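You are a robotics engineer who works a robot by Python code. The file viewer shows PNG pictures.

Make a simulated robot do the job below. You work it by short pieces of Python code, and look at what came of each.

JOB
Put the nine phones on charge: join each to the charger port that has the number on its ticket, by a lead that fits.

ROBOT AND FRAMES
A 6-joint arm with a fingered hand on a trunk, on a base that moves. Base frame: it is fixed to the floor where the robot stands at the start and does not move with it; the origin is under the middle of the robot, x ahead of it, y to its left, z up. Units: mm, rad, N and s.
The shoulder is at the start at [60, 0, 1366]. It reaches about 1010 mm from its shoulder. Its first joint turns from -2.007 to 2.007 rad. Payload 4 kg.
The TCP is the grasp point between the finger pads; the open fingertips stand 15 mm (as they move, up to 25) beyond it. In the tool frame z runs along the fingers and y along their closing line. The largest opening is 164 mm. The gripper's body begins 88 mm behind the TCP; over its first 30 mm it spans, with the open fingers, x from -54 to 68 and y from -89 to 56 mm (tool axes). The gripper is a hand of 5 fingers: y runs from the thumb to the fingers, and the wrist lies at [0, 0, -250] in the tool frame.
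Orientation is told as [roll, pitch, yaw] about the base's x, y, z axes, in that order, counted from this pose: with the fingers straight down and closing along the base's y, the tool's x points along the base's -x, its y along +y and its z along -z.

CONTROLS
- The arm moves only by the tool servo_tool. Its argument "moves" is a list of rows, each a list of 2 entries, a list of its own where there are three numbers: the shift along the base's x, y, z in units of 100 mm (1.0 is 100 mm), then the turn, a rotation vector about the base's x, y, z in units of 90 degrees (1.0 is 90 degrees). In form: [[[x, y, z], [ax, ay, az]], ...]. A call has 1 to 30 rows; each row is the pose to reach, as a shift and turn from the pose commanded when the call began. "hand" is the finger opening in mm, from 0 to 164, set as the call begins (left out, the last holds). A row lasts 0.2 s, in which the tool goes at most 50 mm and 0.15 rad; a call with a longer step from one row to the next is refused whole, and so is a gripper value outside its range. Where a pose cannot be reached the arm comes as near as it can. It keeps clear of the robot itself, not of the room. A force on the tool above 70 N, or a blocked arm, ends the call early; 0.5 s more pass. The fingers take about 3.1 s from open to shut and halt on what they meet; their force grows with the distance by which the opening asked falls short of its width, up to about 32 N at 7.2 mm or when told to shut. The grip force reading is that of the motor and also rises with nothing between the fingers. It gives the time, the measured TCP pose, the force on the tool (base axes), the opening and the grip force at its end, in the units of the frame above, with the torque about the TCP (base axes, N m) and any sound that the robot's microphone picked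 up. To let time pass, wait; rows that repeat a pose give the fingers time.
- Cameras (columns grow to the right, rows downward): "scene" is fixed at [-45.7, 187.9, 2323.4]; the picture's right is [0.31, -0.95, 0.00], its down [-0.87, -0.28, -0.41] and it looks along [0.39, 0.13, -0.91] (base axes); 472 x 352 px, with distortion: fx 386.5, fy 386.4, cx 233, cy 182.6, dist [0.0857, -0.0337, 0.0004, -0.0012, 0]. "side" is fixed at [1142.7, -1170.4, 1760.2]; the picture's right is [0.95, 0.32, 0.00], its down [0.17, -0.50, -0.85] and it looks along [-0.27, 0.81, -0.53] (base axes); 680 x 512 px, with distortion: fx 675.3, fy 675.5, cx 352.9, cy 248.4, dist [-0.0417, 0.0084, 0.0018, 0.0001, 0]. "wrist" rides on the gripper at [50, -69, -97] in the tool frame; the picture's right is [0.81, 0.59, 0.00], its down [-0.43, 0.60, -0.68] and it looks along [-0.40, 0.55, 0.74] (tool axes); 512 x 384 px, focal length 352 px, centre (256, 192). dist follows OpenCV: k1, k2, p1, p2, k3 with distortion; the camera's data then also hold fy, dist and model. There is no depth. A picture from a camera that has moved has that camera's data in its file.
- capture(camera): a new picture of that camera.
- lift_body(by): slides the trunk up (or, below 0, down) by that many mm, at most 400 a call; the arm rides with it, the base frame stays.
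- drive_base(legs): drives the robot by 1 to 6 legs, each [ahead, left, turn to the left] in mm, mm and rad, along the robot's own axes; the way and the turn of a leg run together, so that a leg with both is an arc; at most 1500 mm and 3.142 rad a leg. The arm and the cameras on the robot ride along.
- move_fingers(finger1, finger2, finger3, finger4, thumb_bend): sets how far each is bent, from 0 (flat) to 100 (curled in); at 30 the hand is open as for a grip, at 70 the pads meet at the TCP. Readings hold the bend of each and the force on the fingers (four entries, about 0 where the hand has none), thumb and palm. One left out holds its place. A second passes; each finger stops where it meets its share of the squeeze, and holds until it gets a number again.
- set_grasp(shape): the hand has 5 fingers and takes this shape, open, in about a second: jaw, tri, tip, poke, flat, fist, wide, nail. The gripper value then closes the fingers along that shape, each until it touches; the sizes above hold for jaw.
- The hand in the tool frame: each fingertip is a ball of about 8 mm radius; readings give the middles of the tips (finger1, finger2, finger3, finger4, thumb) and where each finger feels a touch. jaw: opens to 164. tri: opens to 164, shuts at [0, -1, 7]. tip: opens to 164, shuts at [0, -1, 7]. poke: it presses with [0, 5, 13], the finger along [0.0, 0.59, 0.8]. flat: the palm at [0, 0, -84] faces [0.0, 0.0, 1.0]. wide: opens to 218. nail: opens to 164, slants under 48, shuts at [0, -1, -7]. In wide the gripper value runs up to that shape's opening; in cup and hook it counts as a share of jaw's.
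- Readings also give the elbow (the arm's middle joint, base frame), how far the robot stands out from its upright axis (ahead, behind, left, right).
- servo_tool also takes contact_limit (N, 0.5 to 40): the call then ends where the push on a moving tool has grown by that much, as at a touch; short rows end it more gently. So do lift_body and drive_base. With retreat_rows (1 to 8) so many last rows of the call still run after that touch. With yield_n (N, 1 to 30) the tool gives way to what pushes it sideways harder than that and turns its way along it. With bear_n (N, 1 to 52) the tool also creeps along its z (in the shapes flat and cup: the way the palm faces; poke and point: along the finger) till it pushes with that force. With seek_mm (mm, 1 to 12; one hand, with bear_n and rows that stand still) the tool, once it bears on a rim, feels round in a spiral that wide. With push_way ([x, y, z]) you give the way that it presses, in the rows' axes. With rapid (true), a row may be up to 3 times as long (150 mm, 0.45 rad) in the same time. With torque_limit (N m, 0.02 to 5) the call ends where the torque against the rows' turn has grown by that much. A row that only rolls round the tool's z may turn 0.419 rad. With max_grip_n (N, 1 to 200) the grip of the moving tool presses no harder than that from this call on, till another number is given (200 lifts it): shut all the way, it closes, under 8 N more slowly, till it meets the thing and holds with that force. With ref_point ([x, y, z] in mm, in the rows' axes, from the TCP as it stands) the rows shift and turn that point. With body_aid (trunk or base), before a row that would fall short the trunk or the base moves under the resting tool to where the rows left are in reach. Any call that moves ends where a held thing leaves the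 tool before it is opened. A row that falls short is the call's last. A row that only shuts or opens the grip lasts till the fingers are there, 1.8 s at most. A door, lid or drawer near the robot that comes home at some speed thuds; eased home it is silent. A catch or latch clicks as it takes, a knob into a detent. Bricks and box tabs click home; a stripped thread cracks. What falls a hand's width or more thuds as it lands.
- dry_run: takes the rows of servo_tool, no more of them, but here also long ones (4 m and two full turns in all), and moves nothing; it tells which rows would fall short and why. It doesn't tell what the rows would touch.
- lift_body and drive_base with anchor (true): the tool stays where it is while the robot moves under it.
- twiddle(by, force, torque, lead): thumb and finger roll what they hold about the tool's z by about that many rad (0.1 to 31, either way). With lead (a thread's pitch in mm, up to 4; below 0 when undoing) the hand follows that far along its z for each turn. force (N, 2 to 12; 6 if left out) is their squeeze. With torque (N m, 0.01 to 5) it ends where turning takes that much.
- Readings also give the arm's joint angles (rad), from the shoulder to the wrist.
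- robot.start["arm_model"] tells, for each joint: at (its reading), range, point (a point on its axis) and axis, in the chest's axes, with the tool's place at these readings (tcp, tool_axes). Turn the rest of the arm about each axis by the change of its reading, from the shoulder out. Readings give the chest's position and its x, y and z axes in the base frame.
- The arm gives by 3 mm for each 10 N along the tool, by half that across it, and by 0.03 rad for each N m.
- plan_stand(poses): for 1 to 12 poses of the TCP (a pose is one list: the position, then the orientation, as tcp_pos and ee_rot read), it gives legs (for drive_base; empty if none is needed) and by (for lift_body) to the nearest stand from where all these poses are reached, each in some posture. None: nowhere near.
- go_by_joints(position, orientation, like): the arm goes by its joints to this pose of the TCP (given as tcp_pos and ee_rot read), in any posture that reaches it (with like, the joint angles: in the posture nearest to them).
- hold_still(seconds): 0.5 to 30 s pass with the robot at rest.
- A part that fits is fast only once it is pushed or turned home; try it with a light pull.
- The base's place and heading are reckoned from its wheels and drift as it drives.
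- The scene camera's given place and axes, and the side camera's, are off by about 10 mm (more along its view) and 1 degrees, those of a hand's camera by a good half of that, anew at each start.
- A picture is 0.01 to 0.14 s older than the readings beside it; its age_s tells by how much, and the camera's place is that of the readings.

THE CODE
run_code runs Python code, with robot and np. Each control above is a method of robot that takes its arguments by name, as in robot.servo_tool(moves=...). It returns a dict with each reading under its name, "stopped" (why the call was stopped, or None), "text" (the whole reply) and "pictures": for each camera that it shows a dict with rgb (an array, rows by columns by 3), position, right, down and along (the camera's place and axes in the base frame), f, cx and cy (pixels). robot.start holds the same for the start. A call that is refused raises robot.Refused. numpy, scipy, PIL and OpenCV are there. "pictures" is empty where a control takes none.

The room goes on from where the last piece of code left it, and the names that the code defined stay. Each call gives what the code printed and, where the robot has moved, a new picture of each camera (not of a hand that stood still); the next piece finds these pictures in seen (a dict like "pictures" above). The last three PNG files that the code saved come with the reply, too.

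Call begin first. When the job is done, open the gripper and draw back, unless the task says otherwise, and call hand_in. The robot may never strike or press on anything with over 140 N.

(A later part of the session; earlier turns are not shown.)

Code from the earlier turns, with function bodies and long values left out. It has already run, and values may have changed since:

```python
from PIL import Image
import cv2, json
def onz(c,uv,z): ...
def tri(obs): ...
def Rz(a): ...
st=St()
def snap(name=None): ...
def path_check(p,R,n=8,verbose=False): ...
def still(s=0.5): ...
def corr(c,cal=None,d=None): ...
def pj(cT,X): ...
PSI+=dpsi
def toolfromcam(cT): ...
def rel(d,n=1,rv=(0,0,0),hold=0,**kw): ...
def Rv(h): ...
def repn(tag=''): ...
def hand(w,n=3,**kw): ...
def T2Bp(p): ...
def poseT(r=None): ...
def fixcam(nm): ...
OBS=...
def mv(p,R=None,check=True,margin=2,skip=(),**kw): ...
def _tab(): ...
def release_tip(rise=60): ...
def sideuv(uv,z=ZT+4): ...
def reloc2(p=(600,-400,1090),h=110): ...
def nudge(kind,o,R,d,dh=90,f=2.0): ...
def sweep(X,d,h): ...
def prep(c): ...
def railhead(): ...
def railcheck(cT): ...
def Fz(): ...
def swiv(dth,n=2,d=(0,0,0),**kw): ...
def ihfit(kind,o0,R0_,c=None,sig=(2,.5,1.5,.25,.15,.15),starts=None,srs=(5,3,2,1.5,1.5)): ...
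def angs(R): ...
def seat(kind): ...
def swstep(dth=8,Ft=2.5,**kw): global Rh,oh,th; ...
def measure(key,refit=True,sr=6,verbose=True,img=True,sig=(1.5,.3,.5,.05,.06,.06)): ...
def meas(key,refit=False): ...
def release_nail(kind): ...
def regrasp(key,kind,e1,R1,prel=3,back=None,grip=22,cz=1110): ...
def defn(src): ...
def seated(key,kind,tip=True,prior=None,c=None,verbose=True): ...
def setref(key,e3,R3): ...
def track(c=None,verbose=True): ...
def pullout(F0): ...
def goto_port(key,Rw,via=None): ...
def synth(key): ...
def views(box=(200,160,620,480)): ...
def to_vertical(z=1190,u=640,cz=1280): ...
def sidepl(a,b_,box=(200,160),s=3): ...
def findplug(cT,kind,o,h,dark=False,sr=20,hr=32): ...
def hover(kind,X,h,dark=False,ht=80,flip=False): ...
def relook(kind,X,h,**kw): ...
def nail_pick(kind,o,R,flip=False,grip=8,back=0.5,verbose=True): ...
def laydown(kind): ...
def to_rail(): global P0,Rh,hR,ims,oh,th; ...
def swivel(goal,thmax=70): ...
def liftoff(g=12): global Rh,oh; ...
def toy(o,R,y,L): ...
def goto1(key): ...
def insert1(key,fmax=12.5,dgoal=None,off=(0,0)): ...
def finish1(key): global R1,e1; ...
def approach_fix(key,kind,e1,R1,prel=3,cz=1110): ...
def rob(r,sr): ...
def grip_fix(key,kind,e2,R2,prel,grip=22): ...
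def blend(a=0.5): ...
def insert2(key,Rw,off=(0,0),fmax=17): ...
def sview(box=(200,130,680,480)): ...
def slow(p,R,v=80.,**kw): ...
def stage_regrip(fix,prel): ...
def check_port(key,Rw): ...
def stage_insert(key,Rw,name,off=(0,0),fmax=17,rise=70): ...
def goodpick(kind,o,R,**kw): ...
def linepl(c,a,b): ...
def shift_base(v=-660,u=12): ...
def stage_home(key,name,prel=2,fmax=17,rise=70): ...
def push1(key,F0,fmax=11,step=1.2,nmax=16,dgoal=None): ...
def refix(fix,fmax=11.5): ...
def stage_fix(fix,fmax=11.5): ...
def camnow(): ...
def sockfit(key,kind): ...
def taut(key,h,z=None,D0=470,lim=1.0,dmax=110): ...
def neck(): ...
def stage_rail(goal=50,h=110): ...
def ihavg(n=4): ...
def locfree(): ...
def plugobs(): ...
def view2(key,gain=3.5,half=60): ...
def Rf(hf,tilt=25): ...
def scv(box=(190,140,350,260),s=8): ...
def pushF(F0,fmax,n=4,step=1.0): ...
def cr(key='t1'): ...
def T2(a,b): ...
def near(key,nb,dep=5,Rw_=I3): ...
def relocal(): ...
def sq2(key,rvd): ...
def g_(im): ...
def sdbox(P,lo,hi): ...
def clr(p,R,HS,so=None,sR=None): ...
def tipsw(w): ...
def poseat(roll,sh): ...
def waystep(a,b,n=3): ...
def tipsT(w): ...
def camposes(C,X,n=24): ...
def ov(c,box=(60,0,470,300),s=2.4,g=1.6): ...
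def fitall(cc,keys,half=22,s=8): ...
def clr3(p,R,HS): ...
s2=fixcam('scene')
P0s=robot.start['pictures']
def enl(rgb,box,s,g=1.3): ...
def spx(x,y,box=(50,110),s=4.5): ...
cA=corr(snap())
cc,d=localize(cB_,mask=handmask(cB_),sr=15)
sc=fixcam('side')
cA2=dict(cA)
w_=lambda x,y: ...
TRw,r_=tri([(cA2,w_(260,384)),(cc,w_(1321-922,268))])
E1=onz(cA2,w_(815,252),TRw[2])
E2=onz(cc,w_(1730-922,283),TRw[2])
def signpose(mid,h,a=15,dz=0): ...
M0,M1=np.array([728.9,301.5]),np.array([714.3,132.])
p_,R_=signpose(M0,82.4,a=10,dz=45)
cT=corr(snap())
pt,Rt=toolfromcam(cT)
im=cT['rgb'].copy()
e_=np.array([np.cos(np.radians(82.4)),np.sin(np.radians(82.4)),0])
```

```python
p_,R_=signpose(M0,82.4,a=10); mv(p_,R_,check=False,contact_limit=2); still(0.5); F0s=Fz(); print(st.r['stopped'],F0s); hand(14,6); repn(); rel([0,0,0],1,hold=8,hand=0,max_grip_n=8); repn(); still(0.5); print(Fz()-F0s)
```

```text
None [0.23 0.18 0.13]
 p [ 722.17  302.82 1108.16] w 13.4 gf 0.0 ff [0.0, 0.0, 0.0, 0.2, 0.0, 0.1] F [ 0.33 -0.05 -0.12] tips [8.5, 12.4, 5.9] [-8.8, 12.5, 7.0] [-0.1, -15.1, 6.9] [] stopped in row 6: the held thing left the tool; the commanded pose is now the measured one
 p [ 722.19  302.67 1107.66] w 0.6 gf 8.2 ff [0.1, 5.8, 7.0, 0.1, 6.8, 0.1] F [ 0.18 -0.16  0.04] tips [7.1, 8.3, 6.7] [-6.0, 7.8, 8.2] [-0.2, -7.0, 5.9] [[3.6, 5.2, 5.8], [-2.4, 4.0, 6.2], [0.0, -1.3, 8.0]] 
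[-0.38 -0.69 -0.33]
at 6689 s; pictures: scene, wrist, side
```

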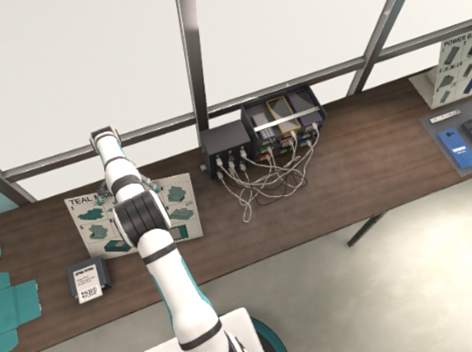

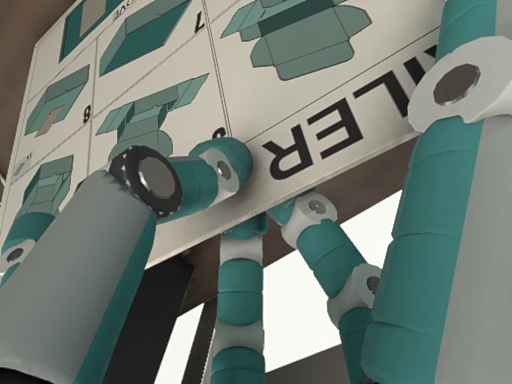

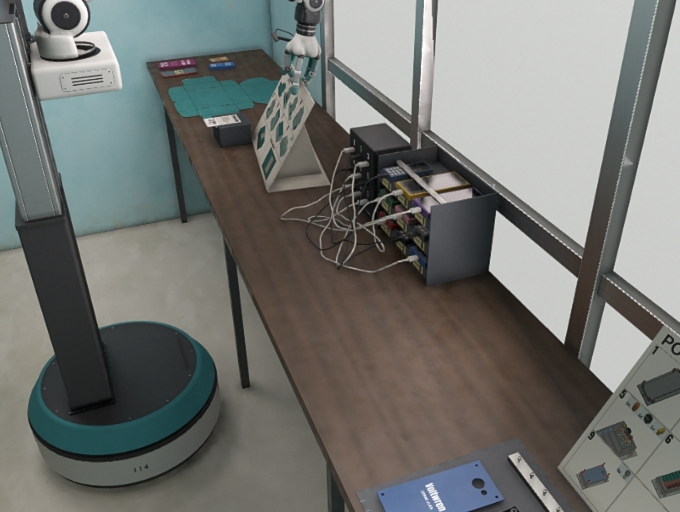

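```python
for M_,h_ in (((724,250),76.5),((718,190),73.7)):
    p_,R_=signpose(np.array(M_,float),h_,a=10); slow(p_,R_,v=25,contact_limit=4); print(st.r['stopped'],Fz().round(1),st.r['finger forces'],poseT()[0])
still(0.5); sc=fixcam('side'); s2=fixcam('scene')
Image.fromarray(np.hstack([enl(P0s['side']['rgb'],(220,50,420,280),4.5),enl(sc['rgb'],(220,50,420,280),4.5)])).save('sg.png')
```

```text
None [0.6 0.1 0.1] [0.0, 6.3, 7.6, 0.0, 7.0, 0.0] [ 715.81  252.88 1106.66]
None [-0.7  0.2  0.3] [0.1, 7.1, 6.1, 0.0, 8.0, 0.0] [ 711.32  191.78 1106.86]
at 6696 s; pictures: scene, wrist, side, sg.png
```

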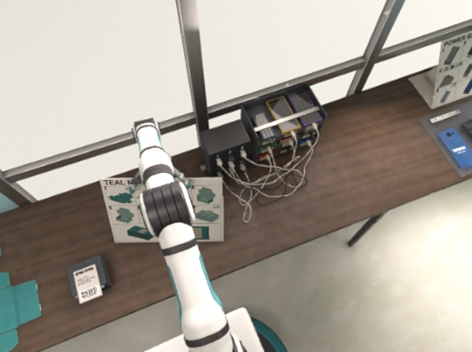

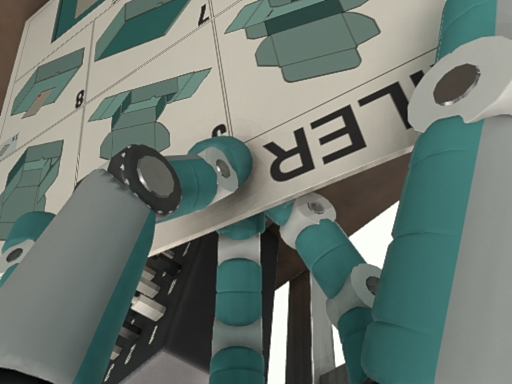

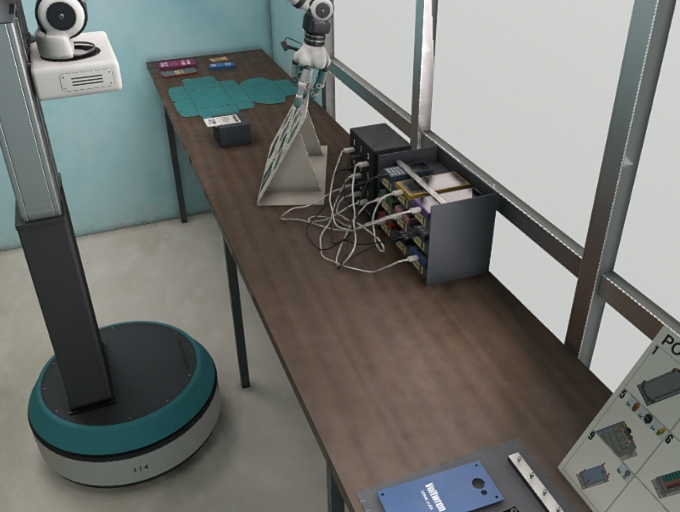

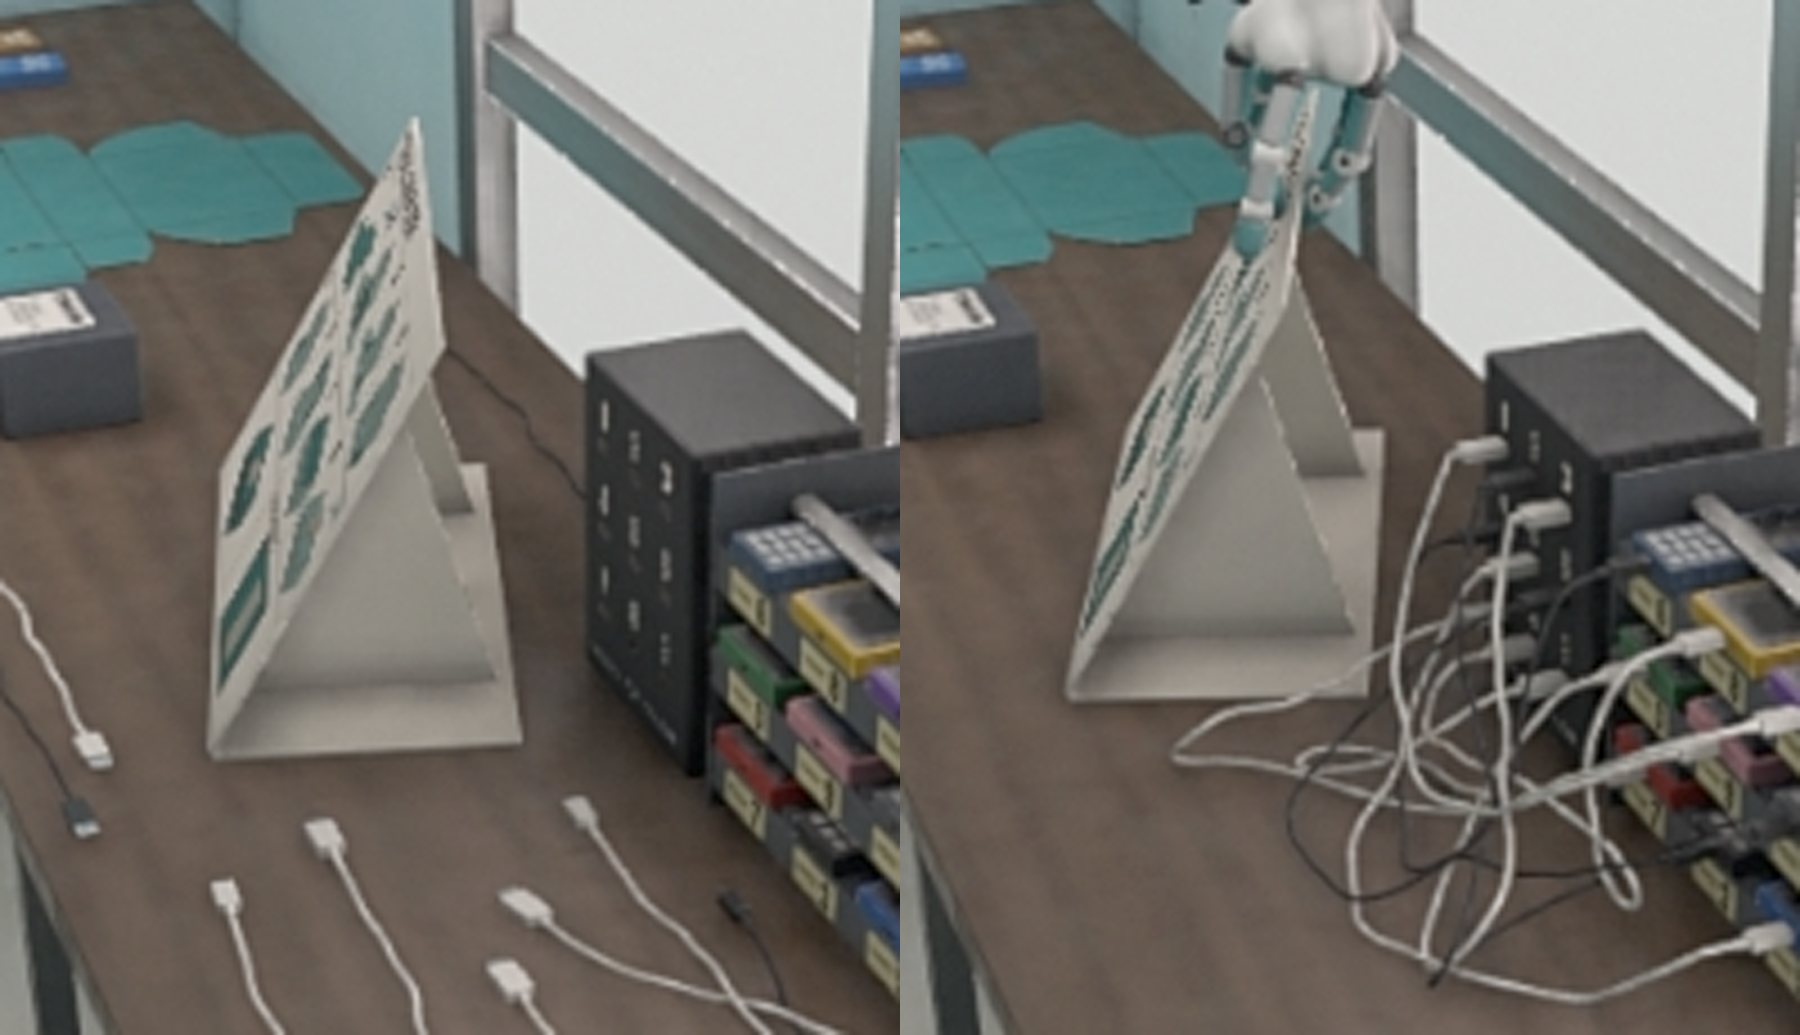

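```python
Image.fromarray(np.vstack([enl(P0s['scene']['rgb'],(50,110,330,290),4.5),enl(s2['rgb'],(50,110,330,290),4.5)])).save('sg.png')
cT=corr(snap()); a_=onz(cT,(160,252),1116); b_=onz(cT,(410,147),1116); print(a_,b_,np.degrees(np.arctan2(*(b_-a_)[[1,0]])))
print('FR',onz(sc,spx(1066-900,698,(220,50)),852).round(),'BackR',onz(sc,spx(1368-900,697,(220,50)),852).round(),'BackL',onz(sc,spx(1385-900,430,(220,50)),854).round(),'old BackL',onz(sc,spx(485,464,(220,50)),854).round())
```

```text
[ 703.89  147.81 1116.  ] [ 739.08  244.08 1116.  ] 69.92086134652972
FR [503.  55. 852.] BackR [682. -14. 852.] BackL [834. 382. 854.] old BackL [813. 322. 854.]
at 6696 s; pictures: sg.png
```

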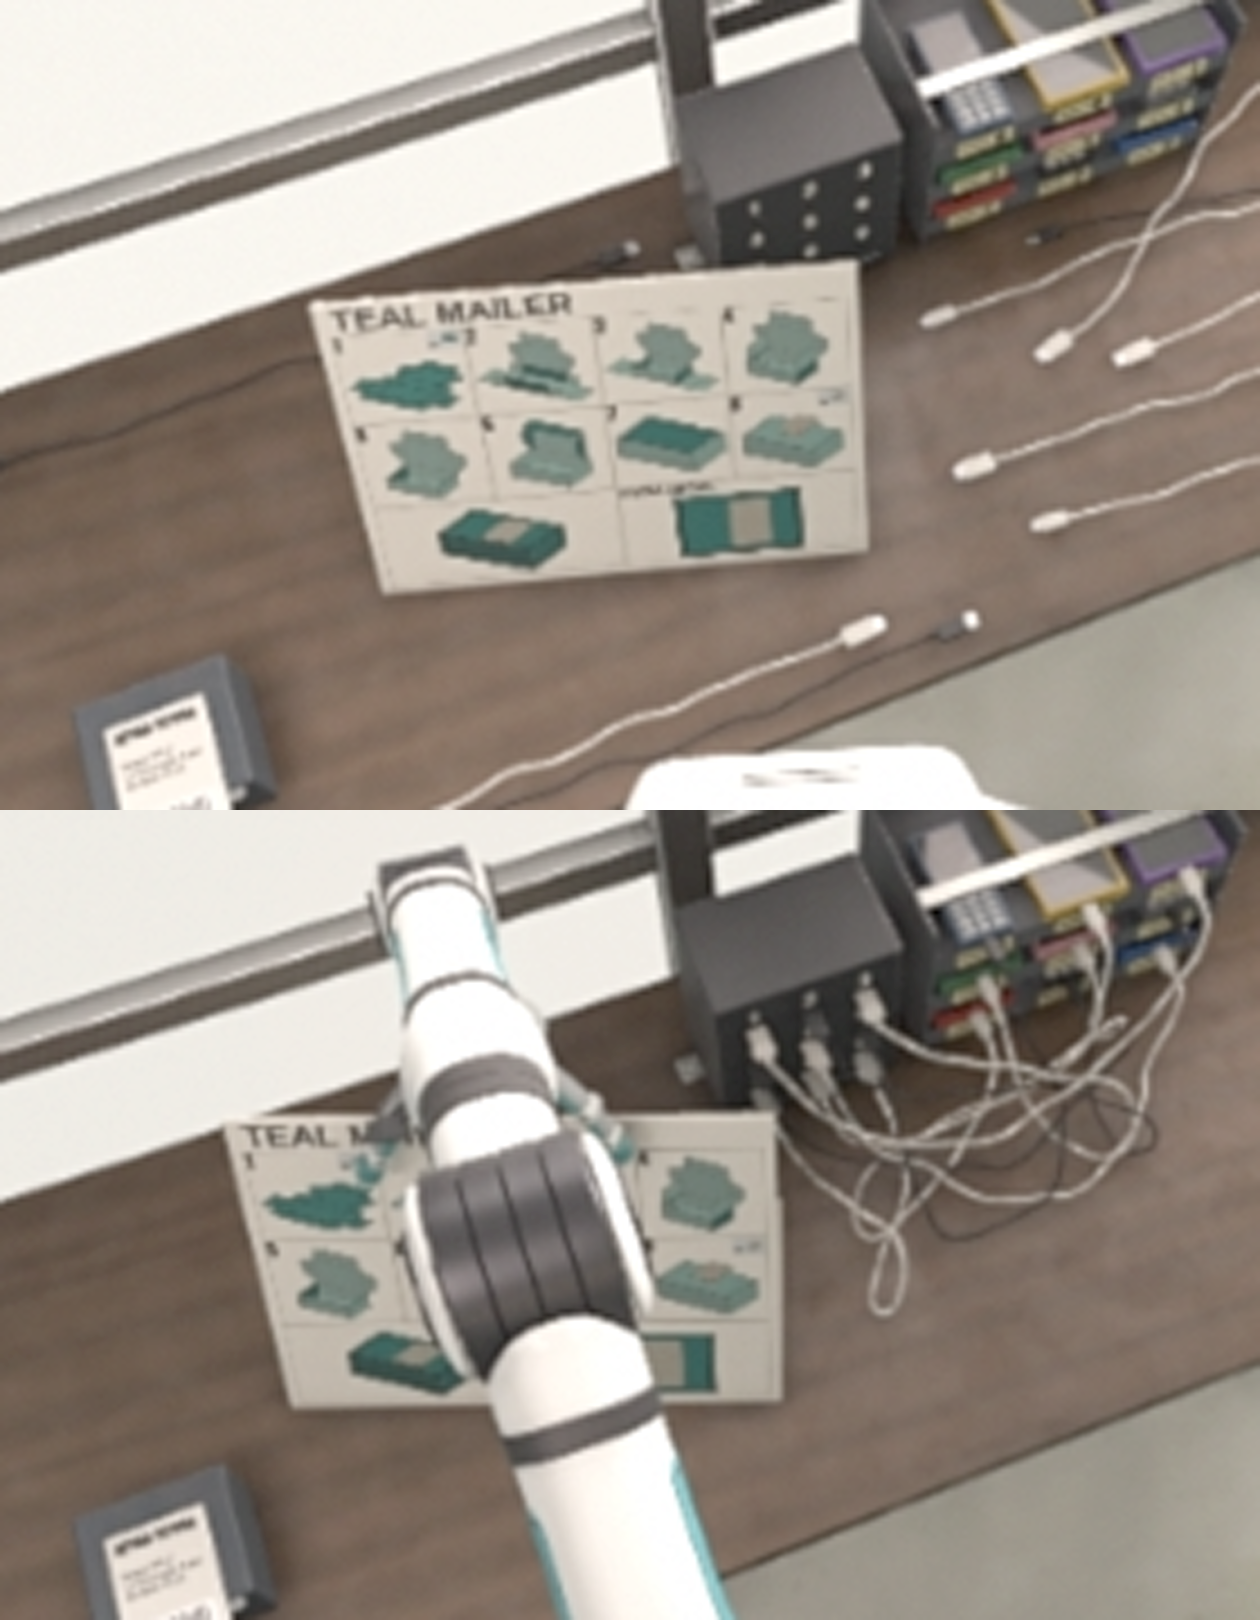

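```python
for M_,h_ in (((716,160),77.5),((714.3,135),78.5)):
    p_,R_=signpose(np.array(M_,float),h_,a=10); slow(p_,R_,v=15,contact_limit=3); print(st.r['stopped'],Fz().round(1),st.r['finger forces'],poseT()[0])
still(0.5); sc=fixcam('side'); s2=fixcam('scene')
Image.fromarray(np.hstack([enl(P0s['side']['rgb'],(220,50,420,280),4.5),enl(sc['rgb'],(220,50,420,280),4.5)])).save('sg.png')
```

```text
None [-0.7  1.2  0.6] [0.0, 8.5, 5.0, 0.0, 9.2, 0.0] [ 706.21  161.64 1108.06]
None [-0.2  0.7  0.3] [0.0, 8.0, 4.5, 0.1, 8.4, 0.0] [ 708.6   137.43 1106.56]
at 6702 s; pictures: scene, wrist, side, sg.png
```

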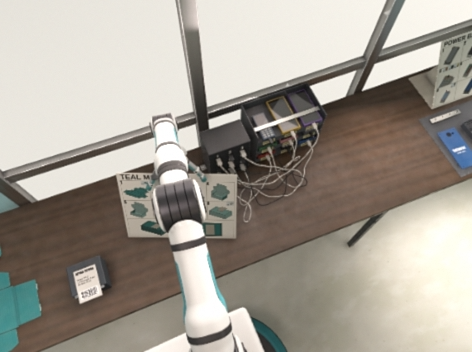

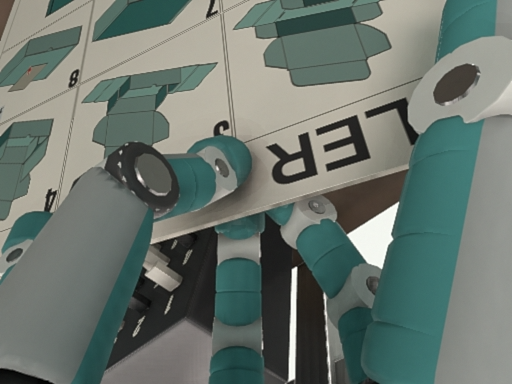

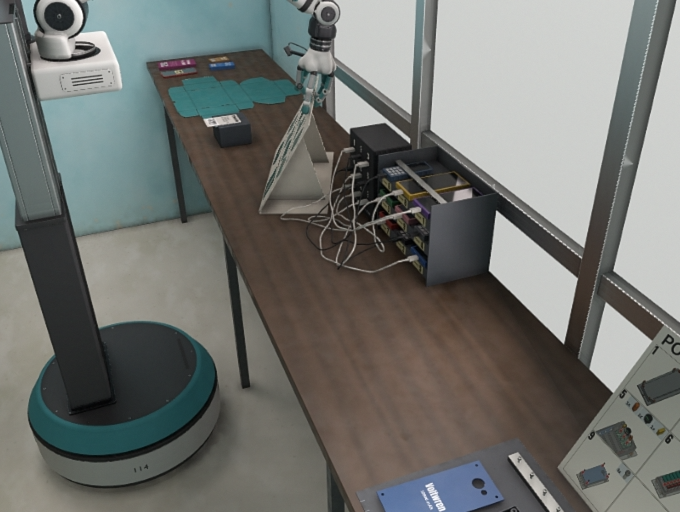

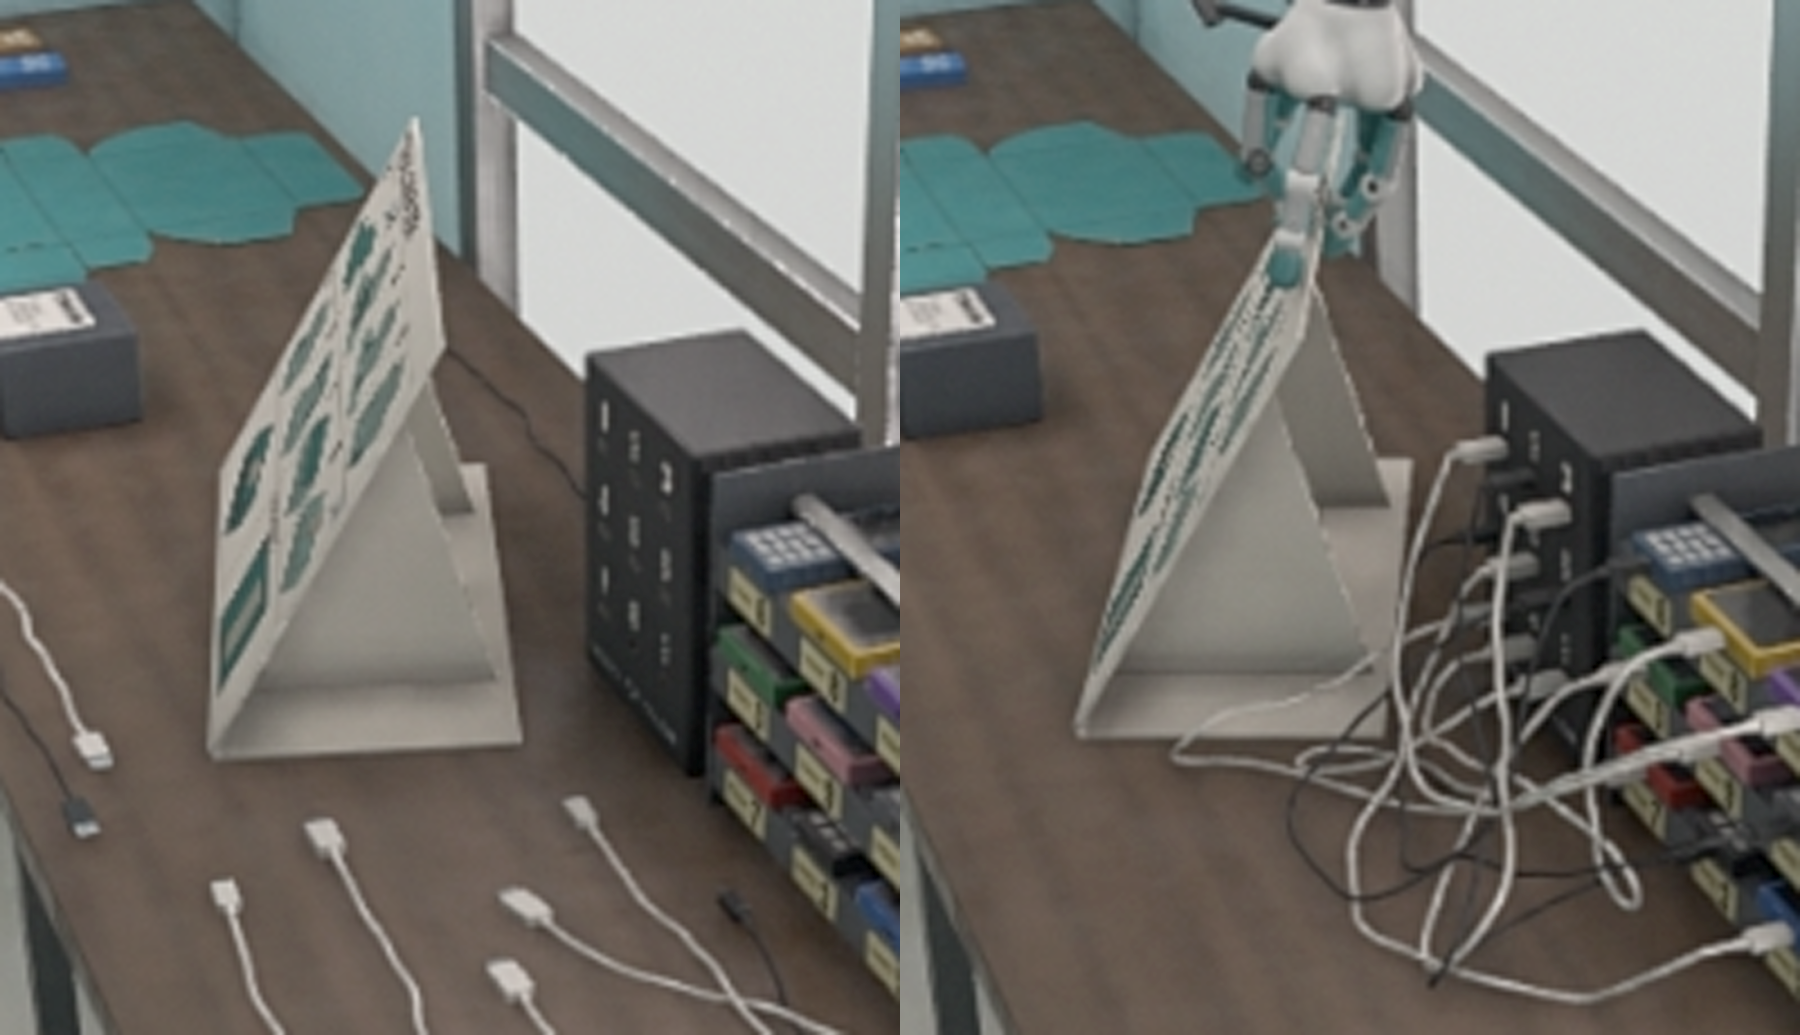

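```python
def signnow():
    cT=corr(snap()); g=cv2.cvtColor(cT['rgb'],cv2.COLOR_RGB2GRAY).astype(float); pts=[]
    for x in (170,185,345,365,385):
        col=cv2.GaussianBlur(g,(3,3),0)[120:290,x]; dcol=np.diff(col); y=120+dcol.argmin()+.5; pts.append(onz(cT,(x,y),1116))
    pts=np.array(pts); e=pts[3]-pts[0]; print(pts.round(0)[:,:2].tolist(),np.degrees(np.arctan2(e[1],e[0])).round(1))
signnow(); rel([0,0,0],1,hold=8,max_grip_n=15); repn(); still(0.5); signnow(); sc=fixcam('side')
Image.fromarray(np.hstack([enl(P0s['side']['rgb'],(220,50,420,280),4.5),enl(sc['rgb'],(220,50,420,280),4.5)])).save('sg.png')
```

```text
[[703.0, 104.0], [705.0, 111.0], [716.0, 181.0], [761.0, 154.0], [735.0, 181.0]] 40.9
 p [ 708.74  137.45 1106.76] w 1.0 gf 15.0 ff [0.0, 14.2, 8.3, 0.0, 15.9, 0.0] F [-0.19  0.37  0.22] tips [6.9, 8.7, 7.4] [-6.3, 5.6, 7.1] [0.5, -7.0, 6.1] [[5.7, 4.0, 6.0], [-2.7, 3.4, 5.5], [-0.6, -2.8, 8.5]] 
[[703.0, 104.0], [706.0, 111.0], [716.0, 181.0], [761.0, 154.0], [735.0, 182.0]] 40.9
at 6704 s; pictures: scene, wrist, side, sg.png
```

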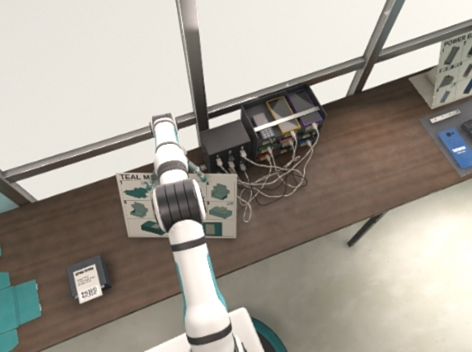

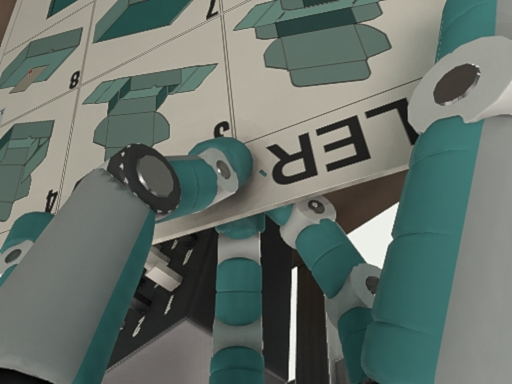

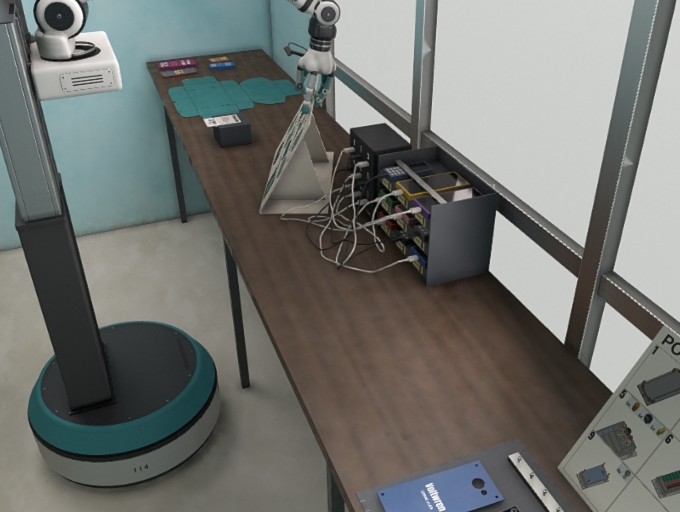

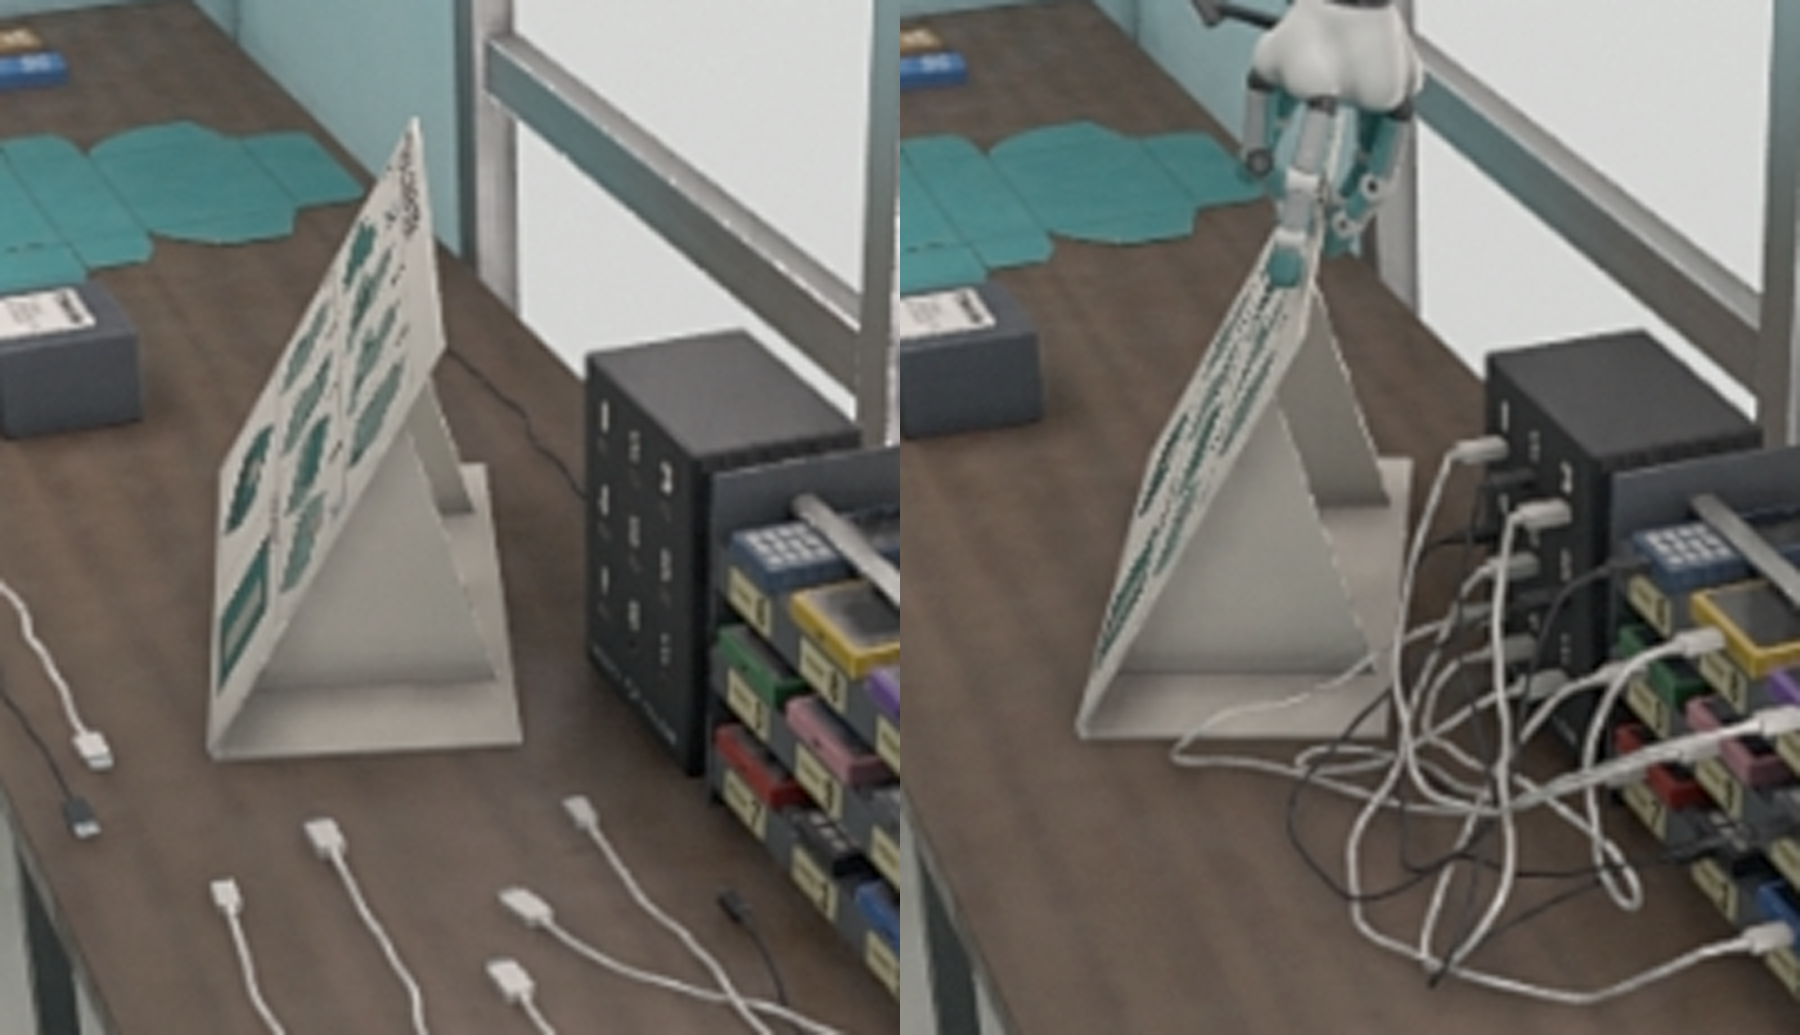

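```python
p,R=poseT(); rel([0,-2,0],6,rv=np.radians([0,0,5]),hold=3); repn(); still(0.5); sc=fixcam('side')
Image.fromarray(np.hstack([enl(P0s['side']['rgb'],(220,50,420,280),4.5),enl(sc['rgb'],(220,50,420,280),4.5)])).save('sg.png')
```

```text
p [ 709.26  134.23 1107.66] w 1.0 gf 14.8 ff [0.0, 15.3, 7.8, 0.0, 16.7, 0.0] F [0.03 0.15 0.29] tips [6.9, 8.7, 7.4] [-6.3, 5.6, 7.1] [-0.6, -8.9, 6.0] [[6.0, 3.8, 6.8], [-3.2, 2.9, 5.5], [-0.7, -2.9, 8.3]]
at 6707 s; pictures: scene, wrist, side, sg.png
```

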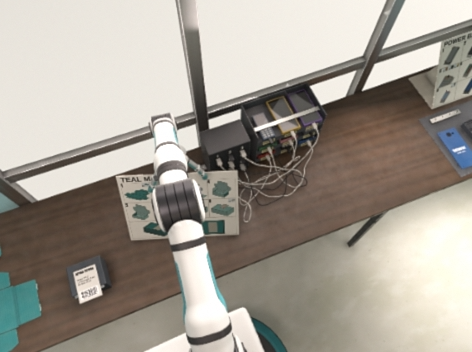

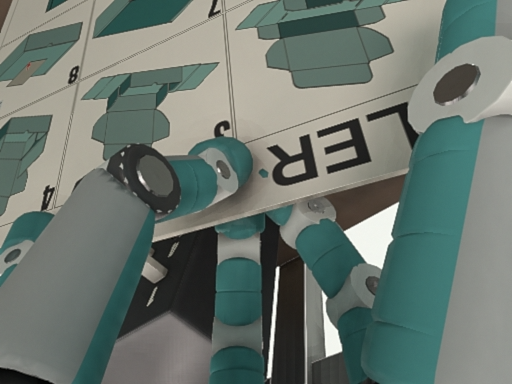

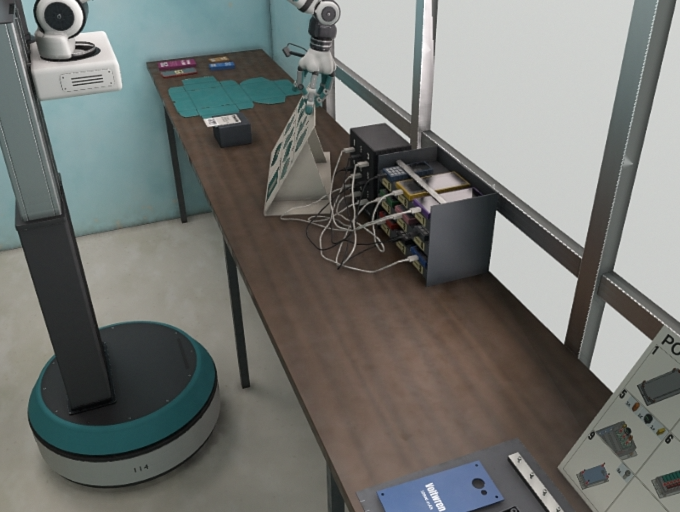

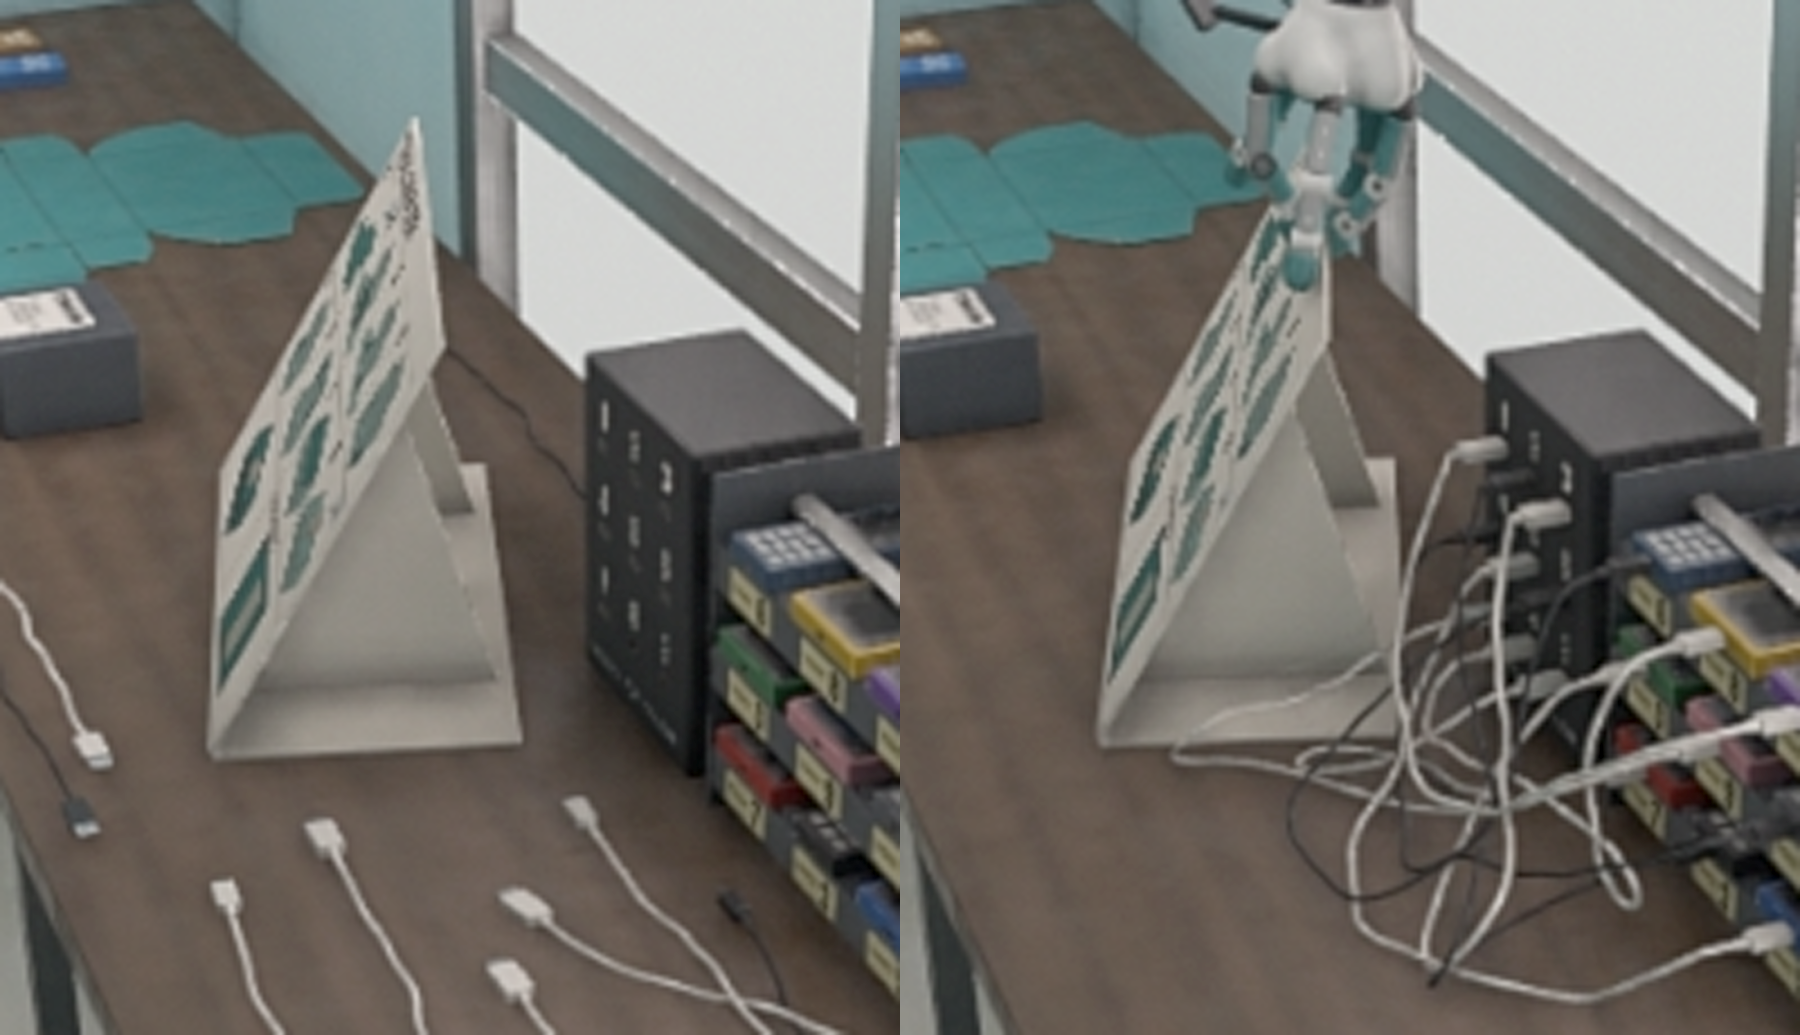

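```python
hand(14,6); hand(44,6,max_grip_n=200); repn(); p,R=poseT(); rel(-R[:,2]*55,6,hold=2,contact_limit=2); print(st.r['stopped']); OBS['sign']=([500,-85,800],[830,380,990]); OBS['signtop']=([600,-85,800],[790,345,1120])
rel([-30,0,50],4,hold=1); mv([560,200,1270],Rv(100)); mv([480,480,1280],Rv(100)); still(0.7); sc=fixcam('side'); s2=fixcam('scene')
Image.fromarray(np.hstack([enl(P0s['side']['rgb'],(220,50,420,280),4.5),enl(sc['rgb'],(220,50,420,280),4.5)])).save('sg.png')
Image.fromarray(np.vstack([enl(P0s['scene']['rgb'],(50,110,330,290),4.5),enl(s2['rgb'],(50,110,330,290),4.5)])).save('sg2.png')
```

```text
p [ 709.1   134.36 1107.76] w 44.3 gf 0.1 ff [0.0, 0.0, 0.0, 0.0, 0.0, 0.0] F [-0.14  0.01 -0.12] tips [17.2, 24.3, 5.8] [-16.8, 24.2, 6.2] [0.4, -28.3, 6.6] [] 
None
short 4.1 0.007
short 7.0 0.009
at 6719 s; pictures: scene, wrist, side, sg.png, sg2.png
```

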